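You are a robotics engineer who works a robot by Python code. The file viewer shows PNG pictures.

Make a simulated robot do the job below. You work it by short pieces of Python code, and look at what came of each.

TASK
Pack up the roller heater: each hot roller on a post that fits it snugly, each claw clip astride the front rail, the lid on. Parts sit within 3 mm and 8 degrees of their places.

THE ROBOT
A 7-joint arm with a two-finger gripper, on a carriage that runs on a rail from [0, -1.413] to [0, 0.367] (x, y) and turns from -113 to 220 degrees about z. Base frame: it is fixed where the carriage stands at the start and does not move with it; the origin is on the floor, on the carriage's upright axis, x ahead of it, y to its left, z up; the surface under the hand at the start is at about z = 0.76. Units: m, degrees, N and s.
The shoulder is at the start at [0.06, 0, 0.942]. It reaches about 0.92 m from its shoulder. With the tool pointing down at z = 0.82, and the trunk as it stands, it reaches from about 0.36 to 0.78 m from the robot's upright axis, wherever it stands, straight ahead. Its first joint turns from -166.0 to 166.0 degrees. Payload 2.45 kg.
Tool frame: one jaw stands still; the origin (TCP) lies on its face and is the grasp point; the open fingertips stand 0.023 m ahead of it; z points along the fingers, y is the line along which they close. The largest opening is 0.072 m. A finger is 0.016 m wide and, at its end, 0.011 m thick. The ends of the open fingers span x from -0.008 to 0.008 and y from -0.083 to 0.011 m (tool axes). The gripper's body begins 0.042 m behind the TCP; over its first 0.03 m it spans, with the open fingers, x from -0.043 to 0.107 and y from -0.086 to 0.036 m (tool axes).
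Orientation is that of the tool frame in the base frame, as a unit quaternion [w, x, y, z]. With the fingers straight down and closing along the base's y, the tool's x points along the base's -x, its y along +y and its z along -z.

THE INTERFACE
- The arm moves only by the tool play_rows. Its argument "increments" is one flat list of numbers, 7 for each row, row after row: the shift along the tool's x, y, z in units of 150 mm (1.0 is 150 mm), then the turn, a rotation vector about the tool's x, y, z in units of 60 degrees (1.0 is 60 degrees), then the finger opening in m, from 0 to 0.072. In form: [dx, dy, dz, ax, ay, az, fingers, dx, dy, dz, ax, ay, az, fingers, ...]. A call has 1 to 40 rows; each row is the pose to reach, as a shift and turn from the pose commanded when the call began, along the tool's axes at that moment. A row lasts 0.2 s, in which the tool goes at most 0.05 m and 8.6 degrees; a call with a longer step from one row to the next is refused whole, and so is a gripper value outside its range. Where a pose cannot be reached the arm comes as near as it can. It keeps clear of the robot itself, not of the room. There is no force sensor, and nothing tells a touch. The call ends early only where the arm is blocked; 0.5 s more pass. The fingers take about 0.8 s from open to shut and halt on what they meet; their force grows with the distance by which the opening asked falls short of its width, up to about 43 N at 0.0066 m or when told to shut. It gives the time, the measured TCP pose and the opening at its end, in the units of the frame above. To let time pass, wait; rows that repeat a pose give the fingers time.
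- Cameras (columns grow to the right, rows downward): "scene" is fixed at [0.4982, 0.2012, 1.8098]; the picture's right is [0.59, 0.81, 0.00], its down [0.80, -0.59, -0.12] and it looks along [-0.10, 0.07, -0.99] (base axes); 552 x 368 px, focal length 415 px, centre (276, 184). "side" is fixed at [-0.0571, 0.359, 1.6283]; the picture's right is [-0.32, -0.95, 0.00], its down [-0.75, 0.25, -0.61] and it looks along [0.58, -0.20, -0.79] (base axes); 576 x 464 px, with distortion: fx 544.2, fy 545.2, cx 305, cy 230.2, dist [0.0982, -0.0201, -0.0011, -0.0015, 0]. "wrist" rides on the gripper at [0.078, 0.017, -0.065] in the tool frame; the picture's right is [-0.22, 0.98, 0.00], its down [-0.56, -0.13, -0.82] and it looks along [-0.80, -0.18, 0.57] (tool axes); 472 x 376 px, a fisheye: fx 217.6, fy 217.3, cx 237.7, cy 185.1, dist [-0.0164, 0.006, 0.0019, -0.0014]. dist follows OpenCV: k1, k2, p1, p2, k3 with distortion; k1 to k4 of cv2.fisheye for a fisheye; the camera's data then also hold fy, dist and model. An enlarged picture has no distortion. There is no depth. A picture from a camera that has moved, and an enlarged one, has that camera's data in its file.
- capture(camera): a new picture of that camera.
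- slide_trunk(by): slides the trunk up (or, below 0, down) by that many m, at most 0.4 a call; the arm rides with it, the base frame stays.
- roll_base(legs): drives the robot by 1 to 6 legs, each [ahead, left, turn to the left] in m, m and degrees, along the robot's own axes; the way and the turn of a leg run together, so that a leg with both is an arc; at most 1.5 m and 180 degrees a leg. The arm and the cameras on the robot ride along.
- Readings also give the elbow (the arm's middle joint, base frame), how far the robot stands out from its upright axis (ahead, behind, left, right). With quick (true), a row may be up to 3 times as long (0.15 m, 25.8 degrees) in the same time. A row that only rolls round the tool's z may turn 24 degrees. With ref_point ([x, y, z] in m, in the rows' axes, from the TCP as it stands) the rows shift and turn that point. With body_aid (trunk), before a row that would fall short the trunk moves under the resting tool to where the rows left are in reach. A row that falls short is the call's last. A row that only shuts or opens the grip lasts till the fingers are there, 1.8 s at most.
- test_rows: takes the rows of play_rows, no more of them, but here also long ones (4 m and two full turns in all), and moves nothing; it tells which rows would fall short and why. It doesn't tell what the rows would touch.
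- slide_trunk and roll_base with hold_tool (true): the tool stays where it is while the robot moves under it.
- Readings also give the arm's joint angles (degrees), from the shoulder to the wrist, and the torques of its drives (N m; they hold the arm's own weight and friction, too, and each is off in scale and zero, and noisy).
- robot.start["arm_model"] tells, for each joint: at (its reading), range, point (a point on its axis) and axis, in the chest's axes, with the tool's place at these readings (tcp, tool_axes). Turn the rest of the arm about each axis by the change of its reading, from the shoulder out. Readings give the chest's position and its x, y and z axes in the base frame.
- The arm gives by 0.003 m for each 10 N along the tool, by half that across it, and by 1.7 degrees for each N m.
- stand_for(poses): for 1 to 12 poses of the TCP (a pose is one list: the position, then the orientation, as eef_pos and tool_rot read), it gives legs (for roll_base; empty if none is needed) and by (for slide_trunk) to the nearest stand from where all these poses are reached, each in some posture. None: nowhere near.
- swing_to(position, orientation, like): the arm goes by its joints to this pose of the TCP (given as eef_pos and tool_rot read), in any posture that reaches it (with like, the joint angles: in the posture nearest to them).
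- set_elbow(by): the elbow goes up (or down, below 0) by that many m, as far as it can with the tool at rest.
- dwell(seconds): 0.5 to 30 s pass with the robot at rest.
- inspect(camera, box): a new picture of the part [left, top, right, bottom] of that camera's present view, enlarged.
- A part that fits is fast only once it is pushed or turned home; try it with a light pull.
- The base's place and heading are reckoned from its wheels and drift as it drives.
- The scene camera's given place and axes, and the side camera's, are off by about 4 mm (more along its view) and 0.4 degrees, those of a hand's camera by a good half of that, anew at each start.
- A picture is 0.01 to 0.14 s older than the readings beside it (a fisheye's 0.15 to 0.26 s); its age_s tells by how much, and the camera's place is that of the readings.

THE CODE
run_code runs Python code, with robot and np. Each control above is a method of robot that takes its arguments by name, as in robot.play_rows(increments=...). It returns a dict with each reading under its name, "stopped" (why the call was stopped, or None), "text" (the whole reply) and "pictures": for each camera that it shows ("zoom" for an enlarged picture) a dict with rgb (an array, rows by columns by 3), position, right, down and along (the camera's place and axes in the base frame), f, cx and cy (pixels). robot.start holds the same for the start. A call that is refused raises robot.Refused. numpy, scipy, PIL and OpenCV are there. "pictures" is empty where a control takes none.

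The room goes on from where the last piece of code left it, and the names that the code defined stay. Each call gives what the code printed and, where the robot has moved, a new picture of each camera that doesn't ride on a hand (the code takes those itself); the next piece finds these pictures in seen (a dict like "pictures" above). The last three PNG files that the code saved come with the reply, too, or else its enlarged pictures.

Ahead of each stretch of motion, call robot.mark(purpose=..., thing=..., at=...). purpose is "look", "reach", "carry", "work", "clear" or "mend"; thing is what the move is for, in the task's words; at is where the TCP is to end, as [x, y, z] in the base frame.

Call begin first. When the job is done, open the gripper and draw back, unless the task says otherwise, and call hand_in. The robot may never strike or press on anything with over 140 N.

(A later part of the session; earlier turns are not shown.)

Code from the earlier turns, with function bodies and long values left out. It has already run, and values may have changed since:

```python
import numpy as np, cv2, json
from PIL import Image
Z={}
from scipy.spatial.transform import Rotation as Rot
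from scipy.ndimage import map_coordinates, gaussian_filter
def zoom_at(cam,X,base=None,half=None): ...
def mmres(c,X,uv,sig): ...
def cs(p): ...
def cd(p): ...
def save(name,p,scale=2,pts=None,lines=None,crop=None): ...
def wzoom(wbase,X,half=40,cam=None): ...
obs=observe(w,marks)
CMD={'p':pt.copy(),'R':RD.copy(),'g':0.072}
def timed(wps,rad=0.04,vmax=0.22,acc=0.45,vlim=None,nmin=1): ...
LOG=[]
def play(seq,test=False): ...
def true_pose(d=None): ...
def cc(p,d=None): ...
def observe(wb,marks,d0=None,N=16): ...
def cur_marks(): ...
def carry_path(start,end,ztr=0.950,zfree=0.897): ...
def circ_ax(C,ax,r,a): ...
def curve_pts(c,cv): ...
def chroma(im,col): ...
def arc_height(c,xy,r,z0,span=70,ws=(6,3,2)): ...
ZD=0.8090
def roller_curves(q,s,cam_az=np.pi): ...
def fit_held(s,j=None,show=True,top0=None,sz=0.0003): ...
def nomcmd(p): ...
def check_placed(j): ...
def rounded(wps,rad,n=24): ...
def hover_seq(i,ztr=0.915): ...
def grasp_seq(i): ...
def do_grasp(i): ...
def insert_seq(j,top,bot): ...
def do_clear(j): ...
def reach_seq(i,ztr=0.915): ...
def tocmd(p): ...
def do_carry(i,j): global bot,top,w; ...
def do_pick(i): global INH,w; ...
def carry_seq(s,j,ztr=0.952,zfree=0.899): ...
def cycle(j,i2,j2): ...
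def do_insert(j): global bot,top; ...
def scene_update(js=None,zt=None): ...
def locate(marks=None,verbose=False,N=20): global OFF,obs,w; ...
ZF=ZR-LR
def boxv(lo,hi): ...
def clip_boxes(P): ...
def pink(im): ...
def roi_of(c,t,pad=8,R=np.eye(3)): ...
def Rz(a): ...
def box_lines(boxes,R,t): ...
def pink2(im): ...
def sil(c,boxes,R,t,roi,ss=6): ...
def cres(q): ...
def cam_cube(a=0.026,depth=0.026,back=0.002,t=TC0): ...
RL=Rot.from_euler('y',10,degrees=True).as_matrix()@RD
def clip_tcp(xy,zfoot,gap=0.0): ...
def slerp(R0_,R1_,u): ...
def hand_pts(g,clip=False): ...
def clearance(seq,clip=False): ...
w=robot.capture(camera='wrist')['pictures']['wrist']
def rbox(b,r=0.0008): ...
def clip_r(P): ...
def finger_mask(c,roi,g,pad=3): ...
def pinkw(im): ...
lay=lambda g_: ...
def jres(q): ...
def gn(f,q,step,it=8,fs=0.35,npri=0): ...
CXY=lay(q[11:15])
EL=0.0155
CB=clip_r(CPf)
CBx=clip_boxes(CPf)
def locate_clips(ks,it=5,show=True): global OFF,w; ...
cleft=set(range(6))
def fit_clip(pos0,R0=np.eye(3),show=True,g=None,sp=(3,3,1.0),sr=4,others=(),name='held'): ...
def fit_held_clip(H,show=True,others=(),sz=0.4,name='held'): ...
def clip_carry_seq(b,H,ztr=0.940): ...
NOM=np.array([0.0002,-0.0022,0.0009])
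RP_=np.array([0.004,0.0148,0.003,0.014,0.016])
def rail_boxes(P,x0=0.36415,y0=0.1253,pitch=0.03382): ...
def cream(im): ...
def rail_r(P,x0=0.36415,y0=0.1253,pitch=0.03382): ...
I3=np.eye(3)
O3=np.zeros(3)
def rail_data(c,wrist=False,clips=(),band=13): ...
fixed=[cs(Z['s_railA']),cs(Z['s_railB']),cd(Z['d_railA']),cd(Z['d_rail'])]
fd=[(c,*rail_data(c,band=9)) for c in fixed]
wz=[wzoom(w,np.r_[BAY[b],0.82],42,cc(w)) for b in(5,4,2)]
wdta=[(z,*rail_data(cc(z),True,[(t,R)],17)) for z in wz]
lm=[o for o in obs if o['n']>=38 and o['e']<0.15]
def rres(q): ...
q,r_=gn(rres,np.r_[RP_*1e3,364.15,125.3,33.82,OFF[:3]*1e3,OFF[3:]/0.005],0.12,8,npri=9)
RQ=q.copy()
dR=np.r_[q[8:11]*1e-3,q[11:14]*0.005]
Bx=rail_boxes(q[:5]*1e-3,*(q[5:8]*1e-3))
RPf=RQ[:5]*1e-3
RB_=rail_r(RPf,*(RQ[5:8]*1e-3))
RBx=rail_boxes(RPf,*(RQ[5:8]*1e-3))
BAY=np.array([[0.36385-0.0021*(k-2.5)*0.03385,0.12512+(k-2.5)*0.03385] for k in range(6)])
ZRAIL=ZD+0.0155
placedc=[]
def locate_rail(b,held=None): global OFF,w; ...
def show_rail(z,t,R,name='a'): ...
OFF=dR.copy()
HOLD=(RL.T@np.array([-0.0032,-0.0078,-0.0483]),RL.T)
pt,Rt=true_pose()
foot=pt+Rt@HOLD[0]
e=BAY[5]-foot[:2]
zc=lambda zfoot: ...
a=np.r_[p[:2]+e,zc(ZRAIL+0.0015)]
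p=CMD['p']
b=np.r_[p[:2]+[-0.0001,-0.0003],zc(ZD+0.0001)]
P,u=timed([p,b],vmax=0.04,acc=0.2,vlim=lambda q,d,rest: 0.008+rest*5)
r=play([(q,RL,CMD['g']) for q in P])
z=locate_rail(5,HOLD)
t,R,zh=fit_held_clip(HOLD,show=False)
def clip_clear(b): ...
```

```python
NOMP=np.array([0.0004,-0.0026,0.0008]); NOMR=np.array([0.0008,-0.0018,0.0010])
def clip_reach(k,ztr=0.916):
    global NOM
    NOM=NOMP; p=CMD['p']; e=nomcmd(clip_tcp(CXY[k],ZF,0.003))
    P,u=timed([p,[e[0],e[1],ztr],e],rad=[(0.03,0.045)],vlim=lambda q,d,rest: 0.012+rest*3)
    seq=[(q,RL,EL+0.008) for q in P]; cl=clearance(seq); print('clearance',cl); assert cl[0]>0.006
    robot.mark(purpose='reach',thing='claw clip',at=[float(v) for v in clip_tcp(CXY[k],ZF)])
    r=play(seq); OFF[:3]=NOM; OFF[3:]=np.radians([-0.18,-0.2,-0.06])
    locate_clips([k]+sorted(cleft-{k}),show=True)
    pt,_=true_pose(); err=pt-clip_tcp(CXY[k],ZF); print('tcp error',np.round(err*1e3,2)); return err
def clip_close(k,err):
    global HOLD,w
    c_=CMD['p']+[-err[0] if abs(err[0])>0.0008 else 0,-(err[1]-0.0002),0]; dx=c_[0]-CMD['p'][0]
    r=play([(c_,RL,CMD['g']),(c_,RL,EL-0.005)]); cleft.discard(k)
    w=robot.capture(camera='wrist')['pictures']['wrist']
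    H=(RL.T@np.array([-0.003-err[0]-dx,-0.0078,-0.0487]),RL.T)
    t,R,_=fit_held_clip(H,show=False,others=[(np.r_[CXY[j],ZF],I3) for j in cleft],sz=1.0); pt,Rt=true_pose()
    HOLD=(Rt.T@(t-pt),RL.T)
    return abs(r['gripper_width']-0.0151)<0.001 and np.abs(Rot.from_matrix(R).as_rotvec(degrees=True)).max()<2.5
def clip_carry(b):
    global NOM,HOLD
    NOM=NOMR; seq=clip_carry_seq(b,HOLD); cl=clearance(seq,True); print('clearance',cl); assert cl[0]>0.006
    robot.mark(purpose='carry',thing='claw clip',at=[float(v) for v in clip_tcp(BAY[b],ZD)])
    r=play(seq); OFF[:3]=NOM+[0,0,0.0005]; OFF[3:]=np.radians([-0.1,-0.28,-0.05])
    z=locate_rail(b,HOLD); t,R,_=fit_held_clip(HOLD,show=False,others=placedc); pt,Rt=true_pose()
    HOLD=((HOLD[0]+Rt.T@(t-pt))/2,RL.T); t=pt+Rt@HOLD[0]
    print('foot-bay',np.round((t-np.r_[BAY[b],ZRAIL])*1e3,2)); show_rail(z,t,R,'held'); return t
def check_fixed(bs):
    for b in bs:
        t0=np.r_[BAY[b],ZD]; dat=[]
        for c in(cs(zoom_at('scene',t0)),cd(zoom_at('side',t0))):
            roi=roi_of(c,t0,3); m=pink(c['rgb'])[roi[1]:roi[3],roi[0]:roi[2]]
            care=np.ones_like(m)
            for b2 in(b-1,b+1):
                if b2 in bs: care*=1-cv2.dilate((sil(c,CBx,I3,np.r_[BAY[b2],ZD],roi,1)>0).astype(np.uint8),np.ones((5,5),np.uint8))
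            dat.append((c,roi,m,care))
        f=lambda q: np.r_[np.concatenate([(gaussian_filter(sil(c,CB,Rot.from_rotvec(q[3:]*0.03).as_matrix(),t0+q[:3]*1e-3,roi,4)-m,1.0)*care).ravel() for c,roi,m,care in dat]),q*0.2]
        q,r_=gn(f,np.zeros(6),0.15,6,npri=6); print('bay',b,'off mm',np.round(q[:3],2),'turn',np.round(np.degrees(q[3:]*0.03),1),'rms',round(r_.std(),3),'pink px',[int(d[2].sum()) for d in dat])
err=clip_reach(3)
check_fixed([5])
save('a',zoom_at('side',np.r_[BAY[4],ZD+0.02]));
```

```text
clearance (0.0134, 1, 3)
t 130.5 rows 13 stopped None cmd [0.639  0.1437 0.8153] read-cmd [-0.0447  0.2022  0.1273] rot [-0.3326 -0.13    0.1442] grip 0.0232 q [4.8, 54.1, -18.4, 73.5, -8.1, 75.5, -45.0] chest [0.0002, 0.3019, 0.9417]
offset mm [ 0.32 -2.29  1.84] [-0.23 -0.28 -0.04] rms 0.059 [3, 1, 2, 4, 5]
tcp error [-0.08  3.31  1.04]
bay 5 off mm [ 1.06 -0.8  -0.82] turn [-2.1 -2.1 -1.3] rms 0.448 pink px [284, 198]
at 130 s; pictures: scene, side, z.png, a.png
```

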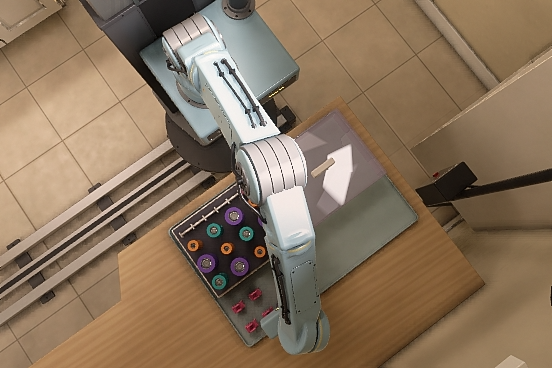

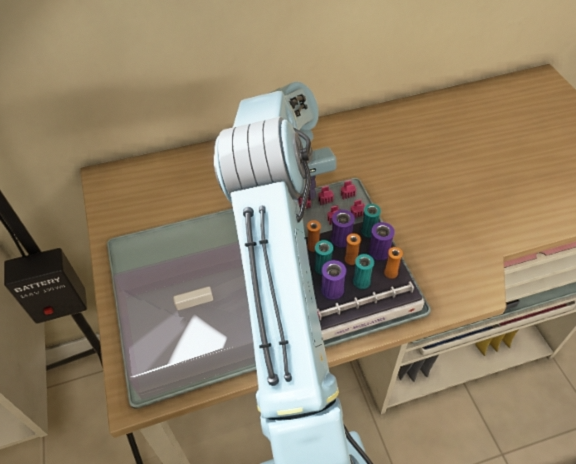

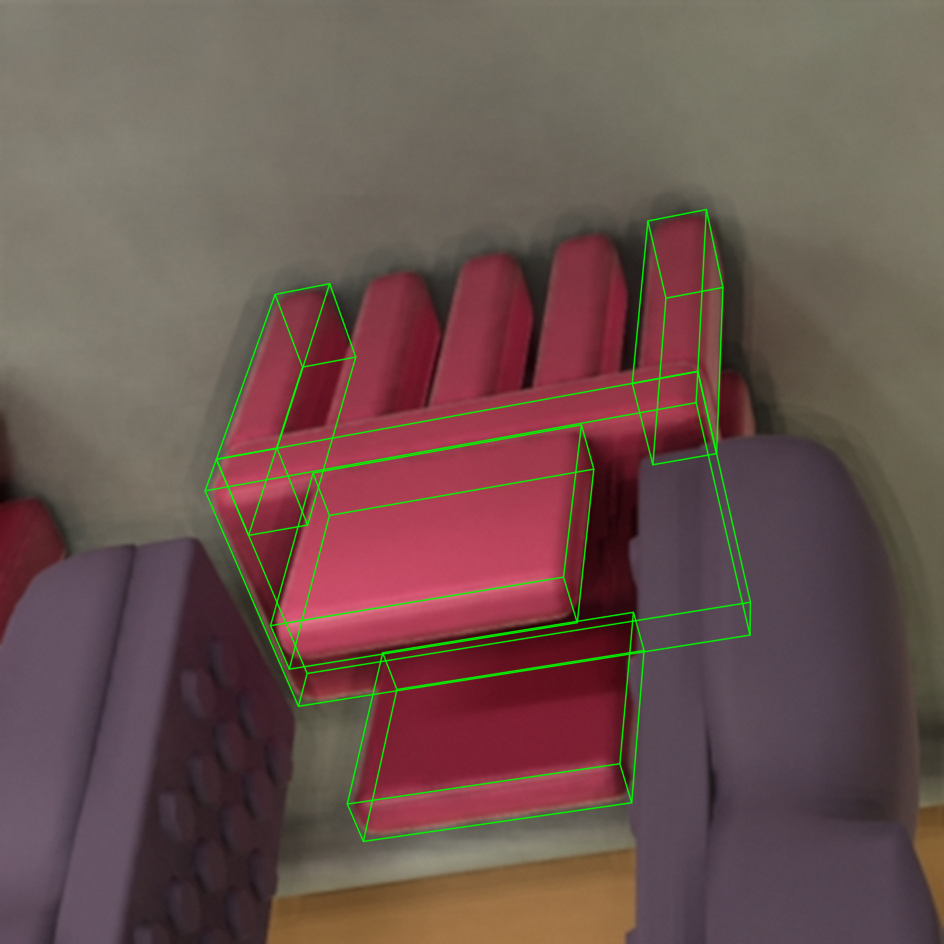

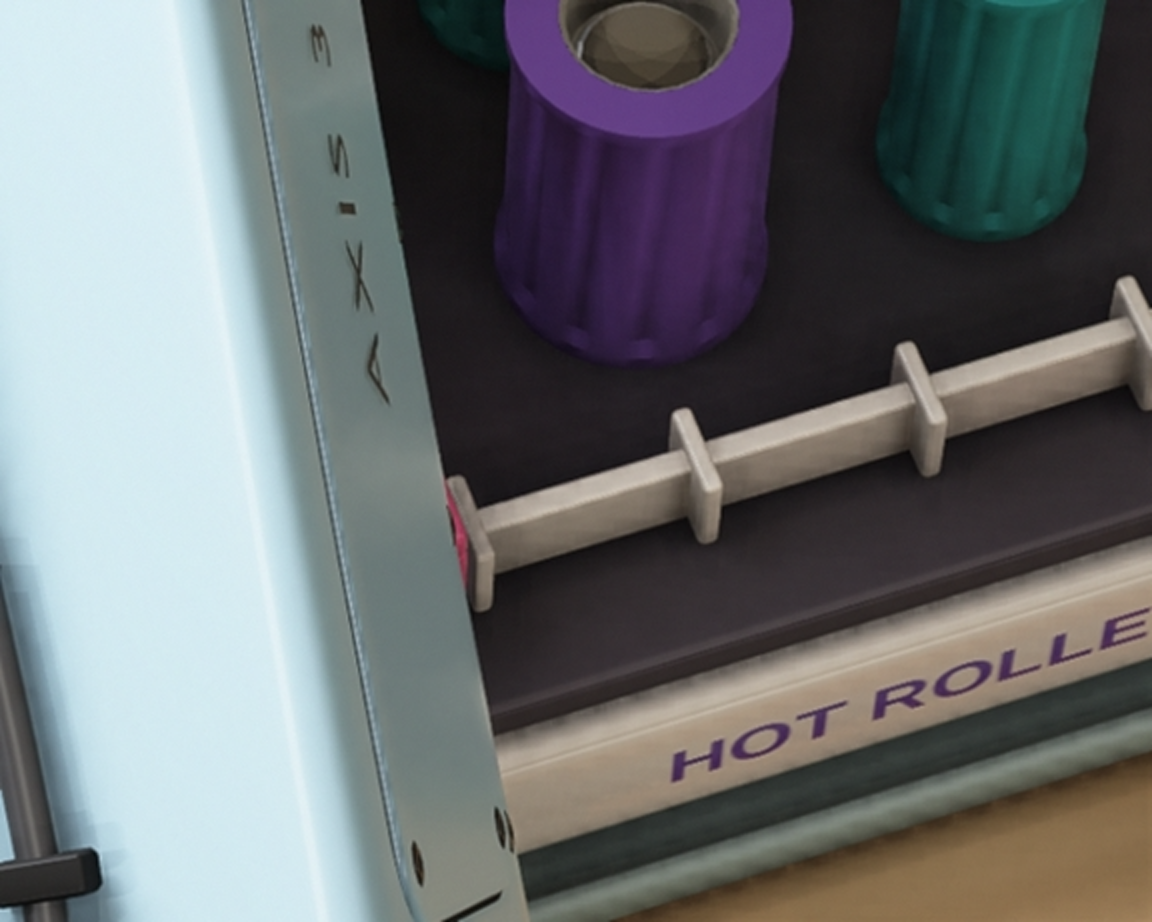

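```python
if clip_close(3,err-[0,0.0003,0]): foot=clip_carry(4)
```

```text
t 131.3 rows 2 stopped None cmd [0.639  0.1409 0.8153] read-cmd [-0.8447  0.1112 -0.8727] rot [-0.3326 -0.13    0.1442] grip 0.0151 q [5.1, 54.2, -18.3, 73.3, -8.2, 75.6, -45.3] chest [0.0002, 0.3019, 0.9417]
held clip: change mm [-0.06 -0.24  0.23] turn [ 0.48 -0.13  0.29] foot-tcp [ -2.83  -7.85 -48.45] rms 0.051
clearance (0.0109, 10, 2)
t 135.1 rows 16 stopped None cmd [0.366  0.1854 0.876 ] read-cmd [-0.9053 -0.6528  1.335 ] rot [0.1241 0.2125 0.1042] grip 0.0151 q [-0.7, 19.3, -23.5, 132.0, -6.1, 46.3, -39.2] chest [0.0002, 0.3019, 0.9423]
offset mm [ 0.7  -1.52  1.02] [ 0.08 -0.3  -0.01] ['on3', 'on1', 'on0'] [-0.11  0.    0.04  0.08 -0.11  0.04]
held clip: change mm [-0.09 -0.21  0.36] turn [0.58 0.06 0.16] foot-tcp [ -3.1   -7.53 -48.13] rms 0.038
foot-bay [0.   0.38 4.18]
at 135 s; pictures: scene, side, held.png
```

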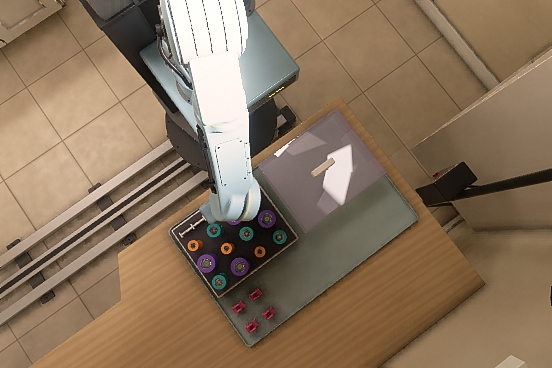

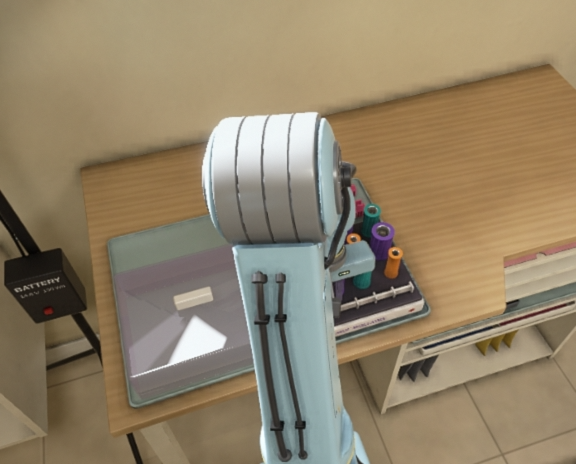

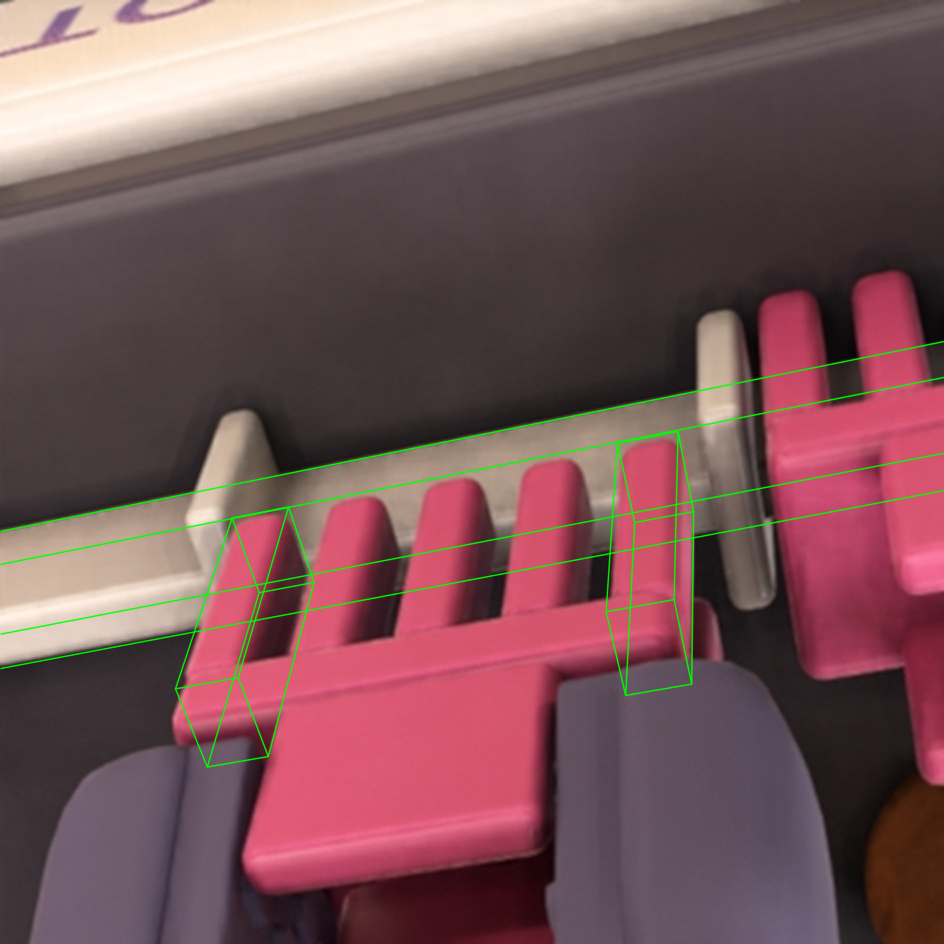

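```python
def clip_insert(b,foot):
    e=BAY[b]-foot[:2]-0.5*(NOMR[:2]+[0.0003,0.0002]-OFF[:2]); p=CMD['p']; h=-(RL@HOLD[0])[2]
    zc=lambda zf: zf+h-NOMR[2]
    a=np.r_[p[:2]+e,zc(ZRAIL+0.0015)]; c=np.r_[p[:2]+e,zc(ZD+0.0002)]
    P,u=timed([p,a,c],rad=0.001,vmax=0.04,acc=0.2,vlim=lambda q,d,rest: 0.015 if d<0.006 else 0.008+rest*5)
    t0=LOG[-1][2]['joint torques']; r=play([(q,RL,CMD['g']) for q in P]); print(t0,r['joint torques'])
    OFF[2]+=0.001
    z=locate_rail(b,HOLD); t,R,zh=fit_held_clip(HOLD,show=False,others=placedc); print('foot-bay/deck',np.round((t-np.r_[BAY[b],ZD])*1e3,2))
    ok=t[2]-ZD<0.004 and not r['stopped']
    if not ok: show_rail(z,t,R,'problem')
    return ok
def clip_cycle(b,k2,b2):
    global foot
    if not clip_insert(b,foot): print('INSERT PROBLEM'); return
    clip_clear(b)
    if k2 is None: return
    err=clip_reach(k2)
    if not(abs(err[0])<0.003 and 0.3e-3<err[1]<0.007 and abs(err[2])<0.003): print('REACH PROBLEM'); return
    if not clip_close(k2,err-[0,0.0003,0]): print('GRIP PROBLEM'); return
    foot=clip_carry(b2)
clip_cycle(4,1,3)
```

```text
t 136.5 rows 5 stopped None cmd [0.3658 0.185  0.8565] read-cmd [-0.1987  0.589   1.2147] rot [0.     0.2125 0.    ] grip 0.0151 q [0.2, 22.0, -22.5, 132.8, -3.6, 42.3, -39.2] chest [0.0001, 0.302, 0.9424]
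[0.16, -14.01, -1.13, -4.97, -0.17, 0.08, 0.0] [0.77, -13.67, -0.81, -4.13, -0.06, -0.11, -0.08]
offset mm [ 1.51 -1.13  1.57] [-0.07 -0.35 -0.03] ['on3', 'on0'] [ 0.14  0.15 -0.09  0.01]
held clip: change mm [ 0.25 -0.36 -0.12] turn [0.52 0.4  0.33] foot-tcp [ -3.07  -7.73 -48.42] rms 0.048
foot-bay/deck [0.5  0.26 0.64]
t 137.9 rows 5 stopped None cmd [0.3658 0.187  0.9065] read-cmd [0.2013 0.889  2.9147] rot [0.     0.0983 0.    ] grip 0.0212 q [-2.4, 15.1, -24.2, 130.0, -10.7, 53.1, -38.2] chest [0.0001, 0.3019, 0.9423]
offset mm [ 1.68 -0.22 -0.73] [-0.09 -0.31 -0.03] ['on7', 'on6', 'on4', 'on3', 'on2', 'on1', 'on0'] [ 0.03 -0.12 -0.1  -0.07  0.09  0.04 -0.07  0.08  0.14  0.13  0.02  0.16 -0.12  0.09]
placed clip - bay [0.11 0.6  1.84] turn [0.1 0.3 0.2] 0.063
clearance (0.0133, 1, 2)
t 140.6 rows 12 stopped None cmd [0.5843 0.0938 0.8153] read-cmd [0.3586 0.4962 0.4273] rot [0.     0.2125 0.    ] grip 0.0233 q [9.4, 49.7, -18.8, 84.0, -6.5, 67.9, -48.9] chest [0.0002, 0.3019, 0.9425]
offset mm [-0.03 -1.8   0.53] [-0.25 -0.08 -0.07] rms 0.045 [1, 2, 4, 5]
tcp error [-0.43  3.8  -0.27]
t 141.5 rows 2 stopped None cmd [0.5843 0.0905 0.8153] read-cmd [-0.6414  0.3965  0.0273] rot [0.     0.2125 0.    ] grip 0.0151 q [9.7, 49.8, -18.8, 83.7, -6.6, 68.1, -49.3] chest [0.0002, 0.3019, 0.9425]
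held clip: change mm [-0.48 -0.41  0.48] turn [0.59 0.2  0.34] foot-tcp [ -3.14  -7.96 -48.19] rms 0.086
clearance (0.0115, 8, 2)
t 144.8 rows 14 stopped None cmd [0.3662 0.1516 0.8757] read-cmd [-1.8135  0.0964 -0.716 ] rot [0.     0.2125 0.    ] grip 0.0151 q [3.1, 20.9, -25.0, 129.9, -6.1, 46.7, -44.5] chest [0.0002, 0.3019, 0.9426]
offset mm [ 0.25 -0.51  1.03] [-0.11 -0.26 -0.05] ['on7', 'on3', 'on0'] [-0.07 -0.15 -0.03  0.05 -0.15  0.12]
held clip: change mm [-0.05 -0.19  0.35] turn [ 0.31  0.14 -0.12] foot-tcp [ -3.25  -7.82 -47.86] rms 0.042
foot-bay [-0.47  1.22  4.2 ]
at 145 s; pictures: scene, side, placed.png, z.png, held.png
```

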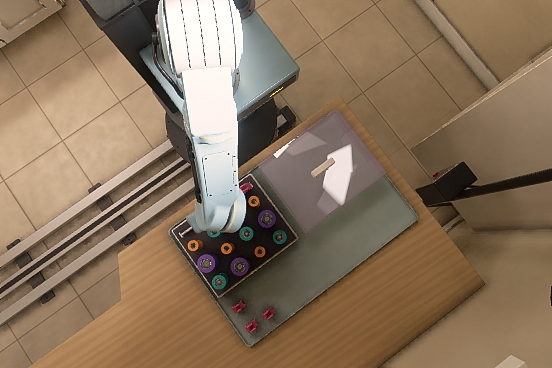

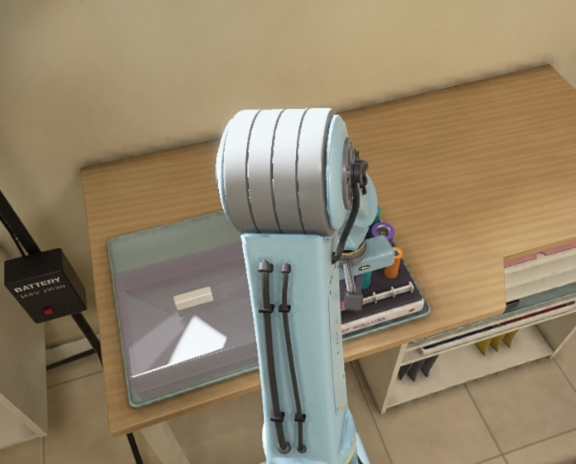

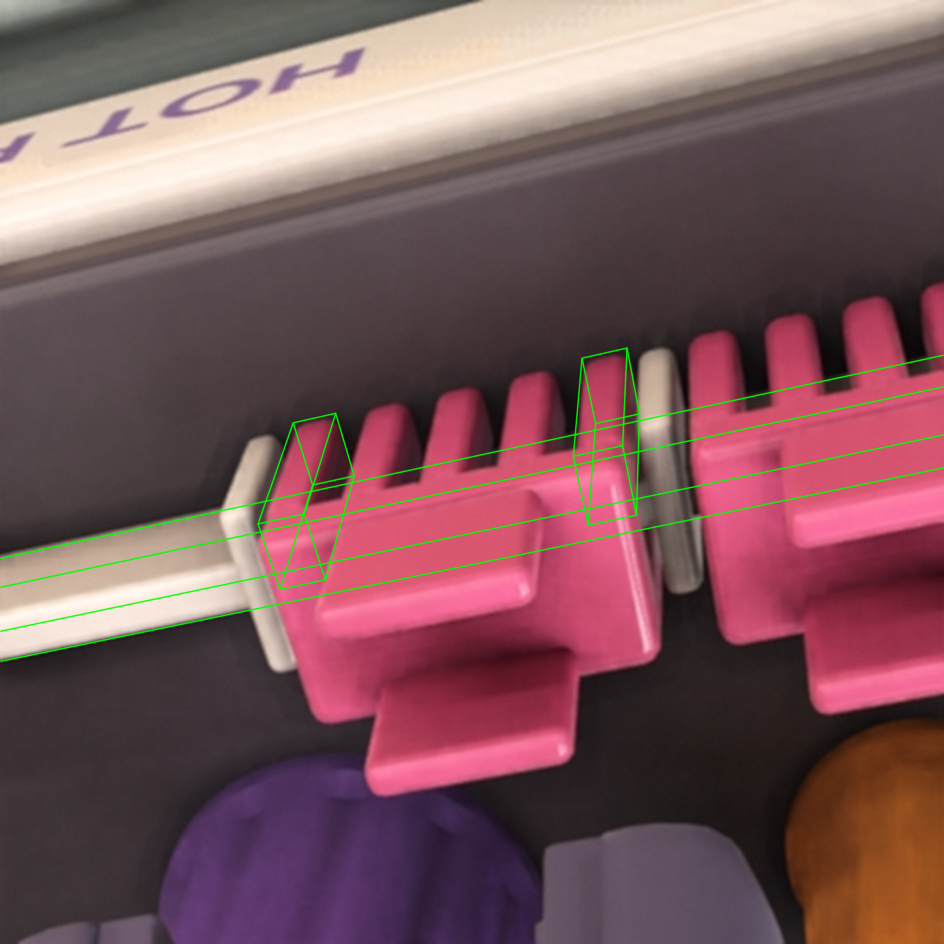

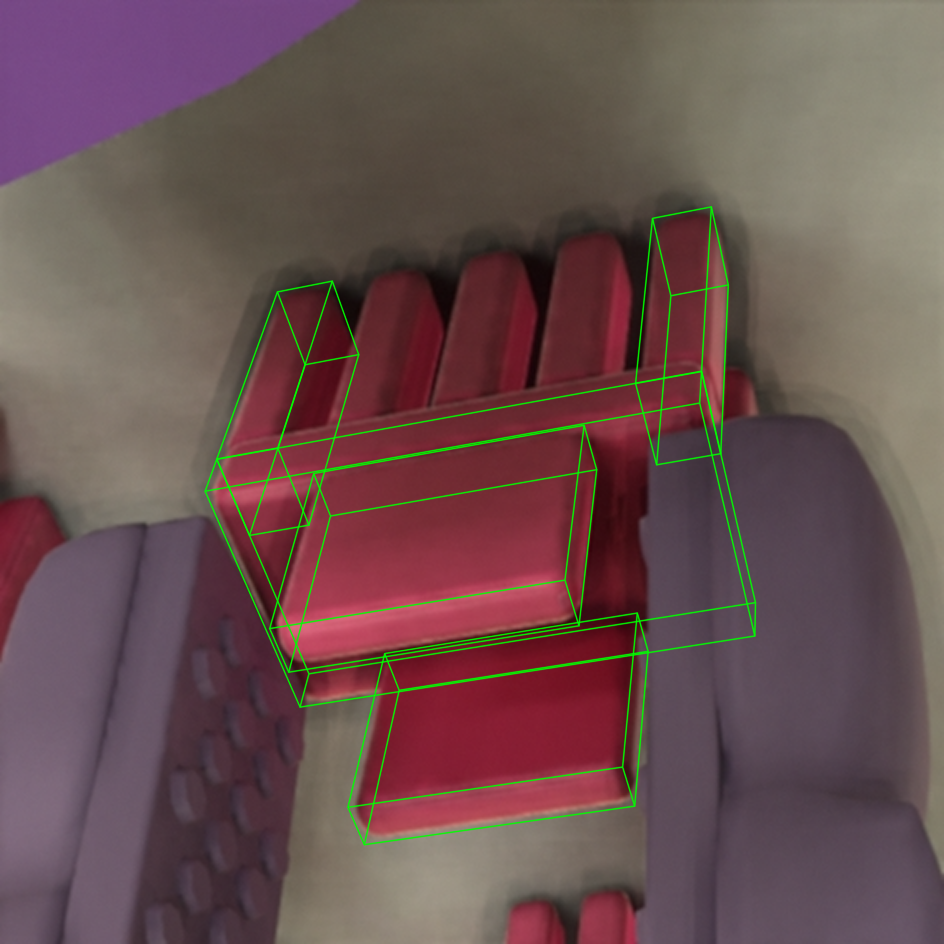

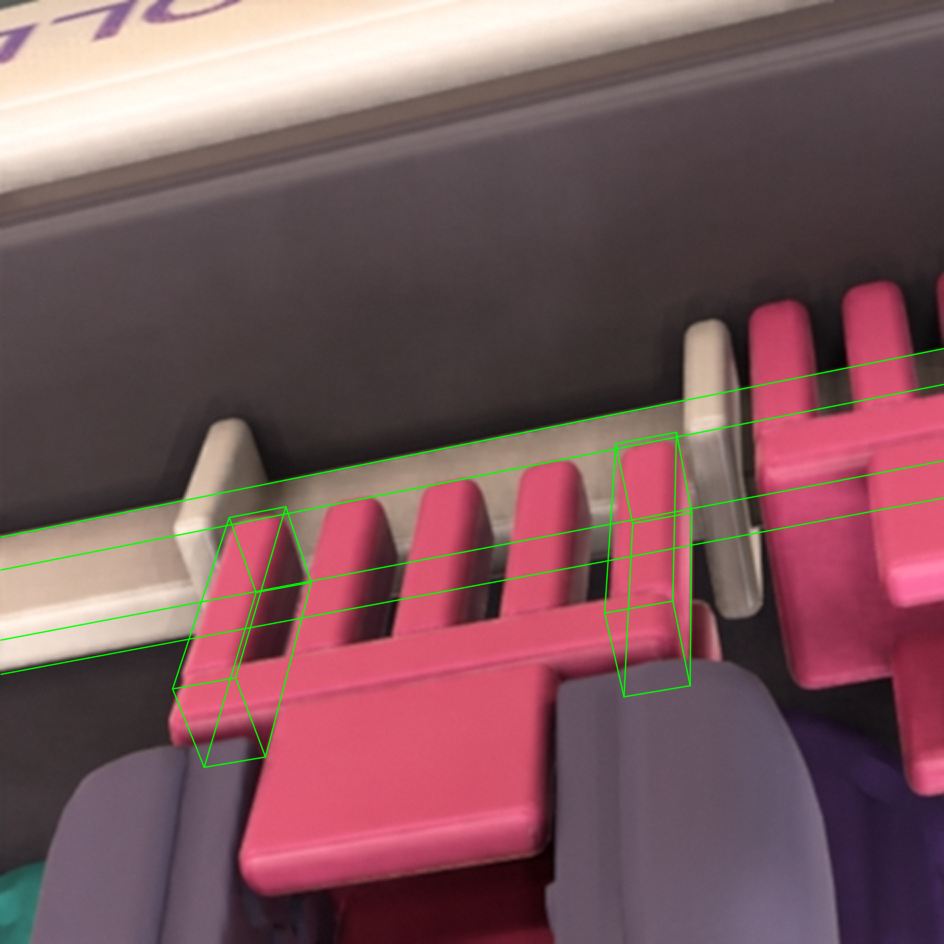

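```python
NOMR=np.array([0.0007,-0.0009,0.0010]); NOMP=np.array([0.0002,-0.0018,0.0008])
clip_cycle(3,4,2)
```

```text
t 145.9 rows 5 stopped None cmd [0.3663 0.1505 0.8562] read-cmd [-0.609   0.5177  0.5607] rot [-0.1042  0.0983  0.1242] grip 0.0151 q [4.3, 23.4, -23.9, 130.7, -3.6, 43.0, -44.8] chest [-0.0003, 0.3033, 0.9426]
[0.53, -13.71, -0.72, -5.33, -0.08, 0.03, -0.08] [0.17, -14.29, -1.54, -4.07, -0.3, 0.03, -0.02]
offset mm [ 0.4  -1.28  3.55] [ 0.15 -0.01  0.16] ['on3'] [0.   0.03]
held clip: change mm [ 0.11 -0.27  0.09] turn [0.73 0.54 0.36] foot-tcp [ -3.49  -7.58 -47.96] rms 0.051
foot-bay/deck [-0.59 -0.42  2.83]
t 147.4 rows 5 stopped None cmd [0.3663 0.1525 0.9062] read-cmd [ 1.091   0.7177 -1.7393] rot [-0.1042 -0.0158  0.1242] grip 0.0207 q [1.8, 17.2, -25.8, 128.1, -10.3, 52.8, -44.0] chest [-0.0003, 0.3033, 0.9425]
offset mm [ 0.9  -1.42 -0.91] [-0.2  -0.3  -0.02] ['on11', 'on7', 'on5', 'on3', 'on0'] [-0.05 -0.12 -0.03 -0.08 -0.    0.06  0.05  0.1  -0.15  0.2 ]
placed clip - bay [-0.39  0.05  1.5 ] turn [0.3 0.4 0.2] 0.067
clearance (0.0129, 1, 2)
t 150.3 rows 13 stopped None cmd [0.6393 0.0931 0.8153] read-cmd [-0.2447  0.1762 -0.8727] rot [-0.1042 -0.0158  0.1242] grip 0.0233 q [9.6, 56.5, -18.4, 68.6, -9.7, 78.4, -49.7] chest [-0.0002, 0.3033, 0.9429]
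offset mm [ 0.28 -1.8   2.67] [-0.3  -0.19 -0.05] rms 0.048 [4, 2, 5]
tcp error [0.08 3.   1.87]
t 151.3 rows 2 stopped None cmd [0.6393 0.0906 0.8153] read-cmd [-0.5447  1.0794  0.2273] rot [-0.1042 -0.0158  0.1242] grip 0.0149 q [9.9, 56.6, -18.4, 68.2, -9.8, 78.6, -49.9] chest [-0.0003, 0.3033, 0.9429]
held clip: change mm [-0.78 -0.26  0.27] turn [ 0.13 -0.17  0.2 ] foot-tcp [ -3.72  -8.08 -48.4 ] rms 0.042
clearance (0.0134, 9, 1)
t 154.7 rows 15 stopped None cmd [0.3671 0.1169 0.8759] read-cmd [-0.6524  0.5762 -1.6297] rot [-0.1142 -0.0158  0.01  ] grip 0.0149 q [7.9, 22.6, -25.0, 127.0, -6.5, 47.7, -49.3] chest [-0.0002, 0.3033, 0.9426]
offset mm [-0.06 -0.72  0.64] [-0.12 -0.24 -0.01] ['on7', 'on6', 'on3', 'on2', 'on0'] [-0.06 -0.14 -0.04 -0.02  0.02  0.01 -0.05  0.09 -0.26  0.17]
held clip: change mm [-0.12 -0.16  0.03] turn [ 0.1  -0.17  0.03] foot-tcp [ -3.83  -7.98 -48.4 ] rms 0.042
foot-bay [-0.64  0.06  3.65]
at 155 s; pictures: scene, side, placed.png, z.png, held.png
```

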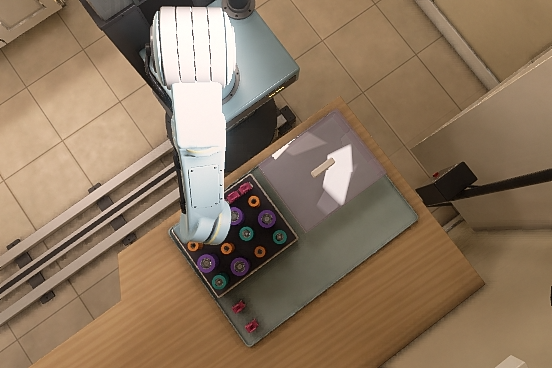

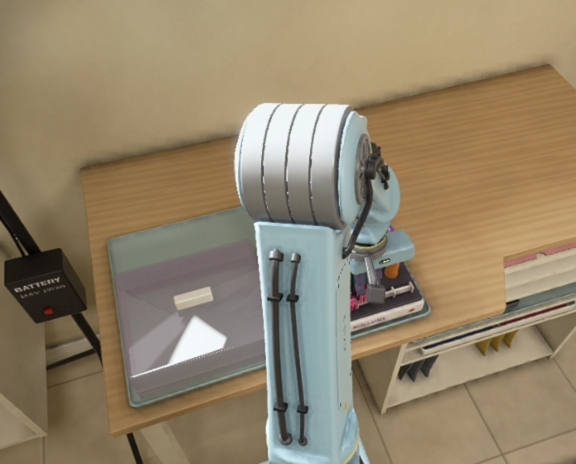

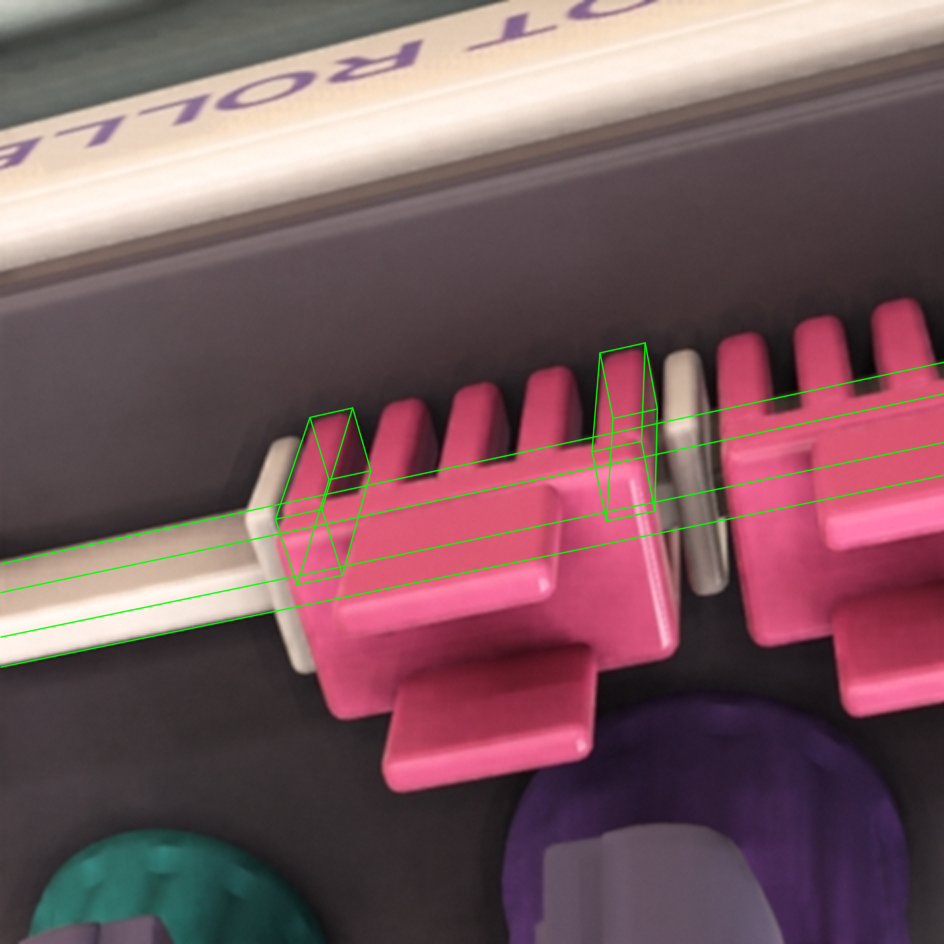

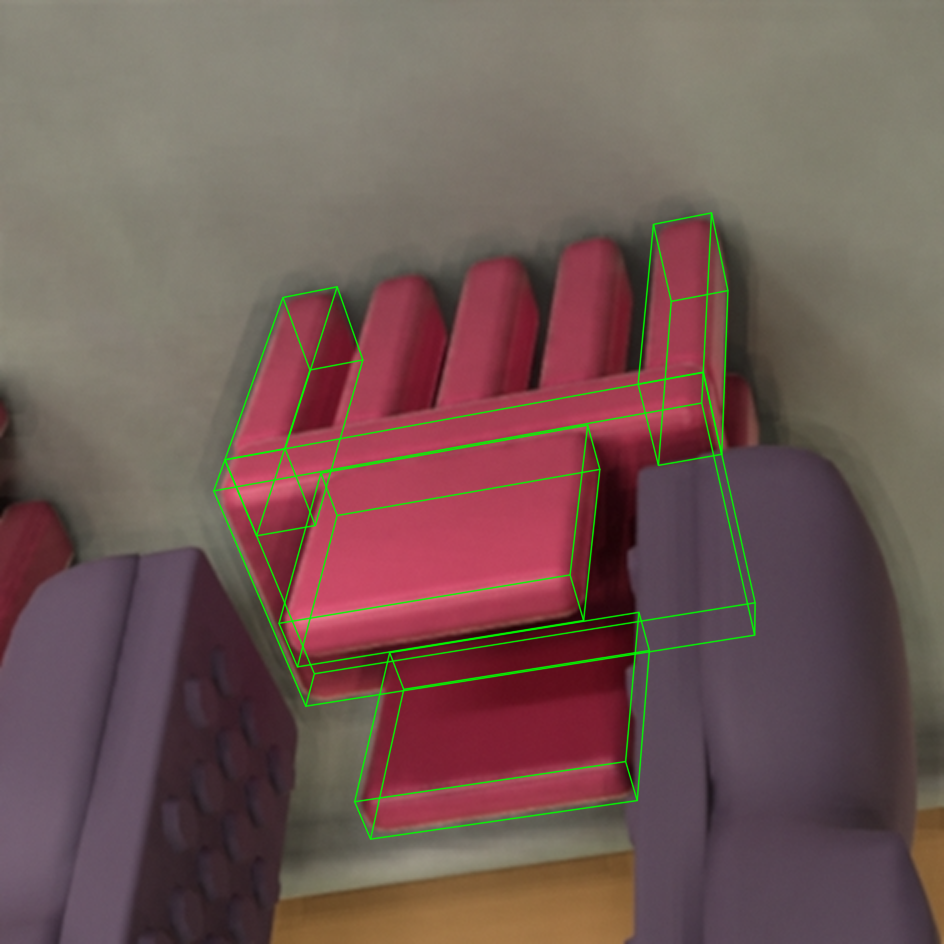

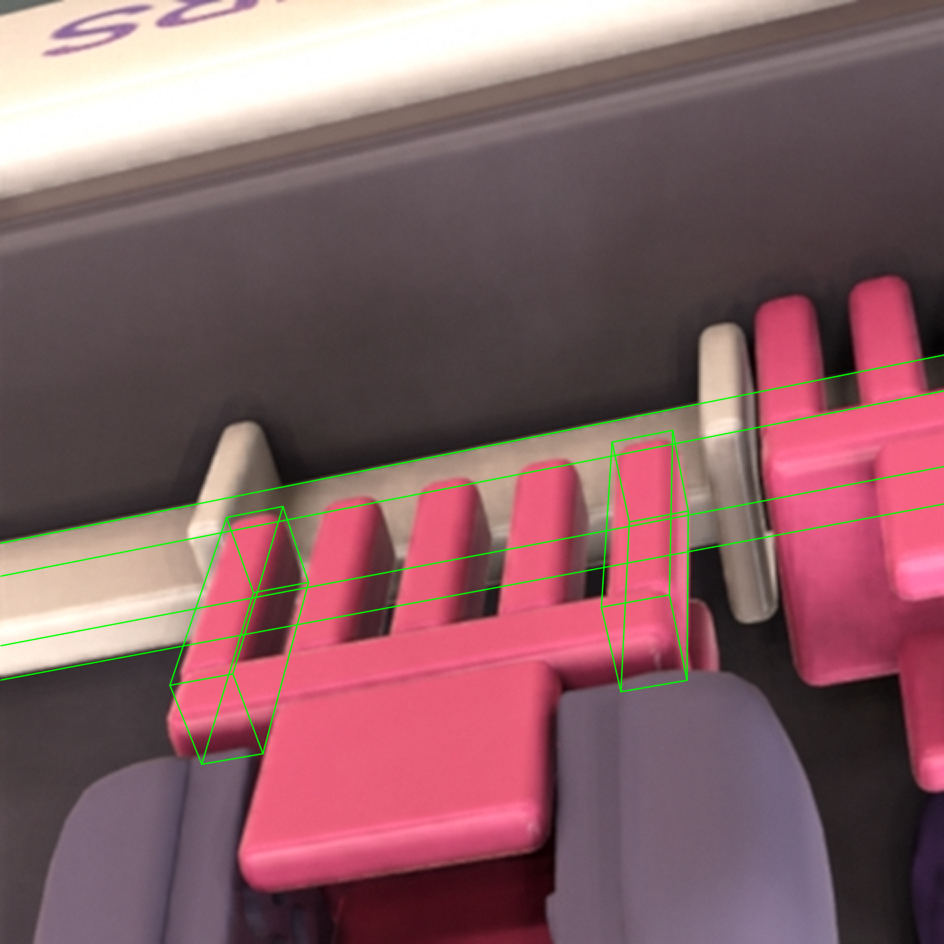

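```python
NOMR=np.array([0.0003,-0.0010,0.0010])
clip_cycle(2,2,1)
```

```text
t 155.8 rows 5 stopped None cmd [0.3674 0.1169 0.8566] read-cmd [-0.2608  1.2938  0.6834] rot [-0.1042 -0.0158  0.1242] grip 0.0149 q [8.8, 24.9, -24.0, 127.8, -4.3, 44.2, -49.1] chest [-0.0004, 0.3034, 0.9427]
[0.0, -14.54, -1.41, -5.8, -0.28, 0.09, 0.04] [0.72, -13.25, -0.78, -4.64, -0.05, -0.15, 0.0]
offset mm [0.99 0.18 2.5 ] [ 0.02 -0.11  0.17] ['on3', 'on2'] [-0.08 -0.01 -0.03  0.1 ]
held clip: change mm [ 0.38 -0.35 -0.51] turn [ 0.16  0.5  -0.03] foot-tcp [ -3.79  -8.12 -48.94] rms 0.06
foot-bay/deck [0.68 0.77 1.18]
t 157.2 rows 5 stopped None cmd [0.3674 0.1189 0.9066] read-cmd [ 0.1392  0.3938 -0.1166] rot [-0.1042 -0.0158  0.1242] grip 0.0214 q [6.9, 18.8, -25.9, 125.2, -10.7, 53.9, -49.1] chest [-0.0003, 0.3033, 0.9426]
offset mm [ 0.48 -2.22 -1.1 ] [-0.13 -0.24  0.01] ['on11', 'on10', 'on7', 'on6', 'on3', 'on2', 'on1'] [-0.03 -0.14 -0.02 -0.07  0.04 -0.04  0.03  0.07  0.08  0.   -0.    0.13 -0.04  0.27]
placed clip - bay [0.1  1.15 1.82] turn [ 0.   0.1 -0.1] 0.061
clearance (0.0137, 1, 1)
t 160.1 rows 12 stopped None cmd [0.5846 0.0432 0.8153] read-cmd [-1.1414  0.4702 -0.2727] rot [-0.1142  0.0983  0.01  ] grip 0.0233 q [14.2, 52.0, -19.2, 78.8, -7.9, 71.0, -53.9] chest [-0.0003, 0.3033, 0.9424]
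offset mm [-0.96 -2.12 -0.12] [-0.29 -0.19  0.13] rms 0.03 [2, 5]
tcp error [-1.16  2.68 -0.92]
t 160.9 rows 2 stopped None cmd [0.5858 0.041  0.8153] read-cmd [ 0.4965 -0.7454  0.1273] rot [-0.1042  0.0983  0.1242] grip 0.0149 q [14.4, 52.3, -19.2, 78.1, -8.0, 71.5, -54.1] chest [-0.0003, 0.3033, 0.9424]
held clip: change mm [-0.02 -0.28  0.4 ] turn [ 0.48 -0.11  0.38] foot-tcp [ -2.88  -7.92 -48.27] rms 0.042
clearance (0.0145, 8, 1)
t 164.3 rows 14 stopped None cmd [0.3667 0.083  0.8758] read-cmd [-0.7157  0.3875 -0.4031] rot [-0.1142  0.0983  0.01  ] grip 0.0149 q [12.3, 24.4, -25.4, 123.7, -6.9, 49.3, -54.1] chest [0.0007, 0.3028, 0.9416]
offset mm [ 0.53 -0.49  0.52] [-0.23 -0.13 -0.06] ['on7', 'on6', 'on3', 'on2', 'on1'] [ 0.02 -0.07 -0.03 -0.06  0.01 -0.01 -0.11 -0.01 -0.01  0.01]
held clip: change mm [-0.12 -0.18  0.28] turn [ 0.18  0.1  -0.01] foot-tcp [ -3.21  -7.81 -47.99] rms 0.044
foot-bay [0.21 0.35 3.69]
at 164 s; pictures: scene, side, placed.png, z.png, held.png
```

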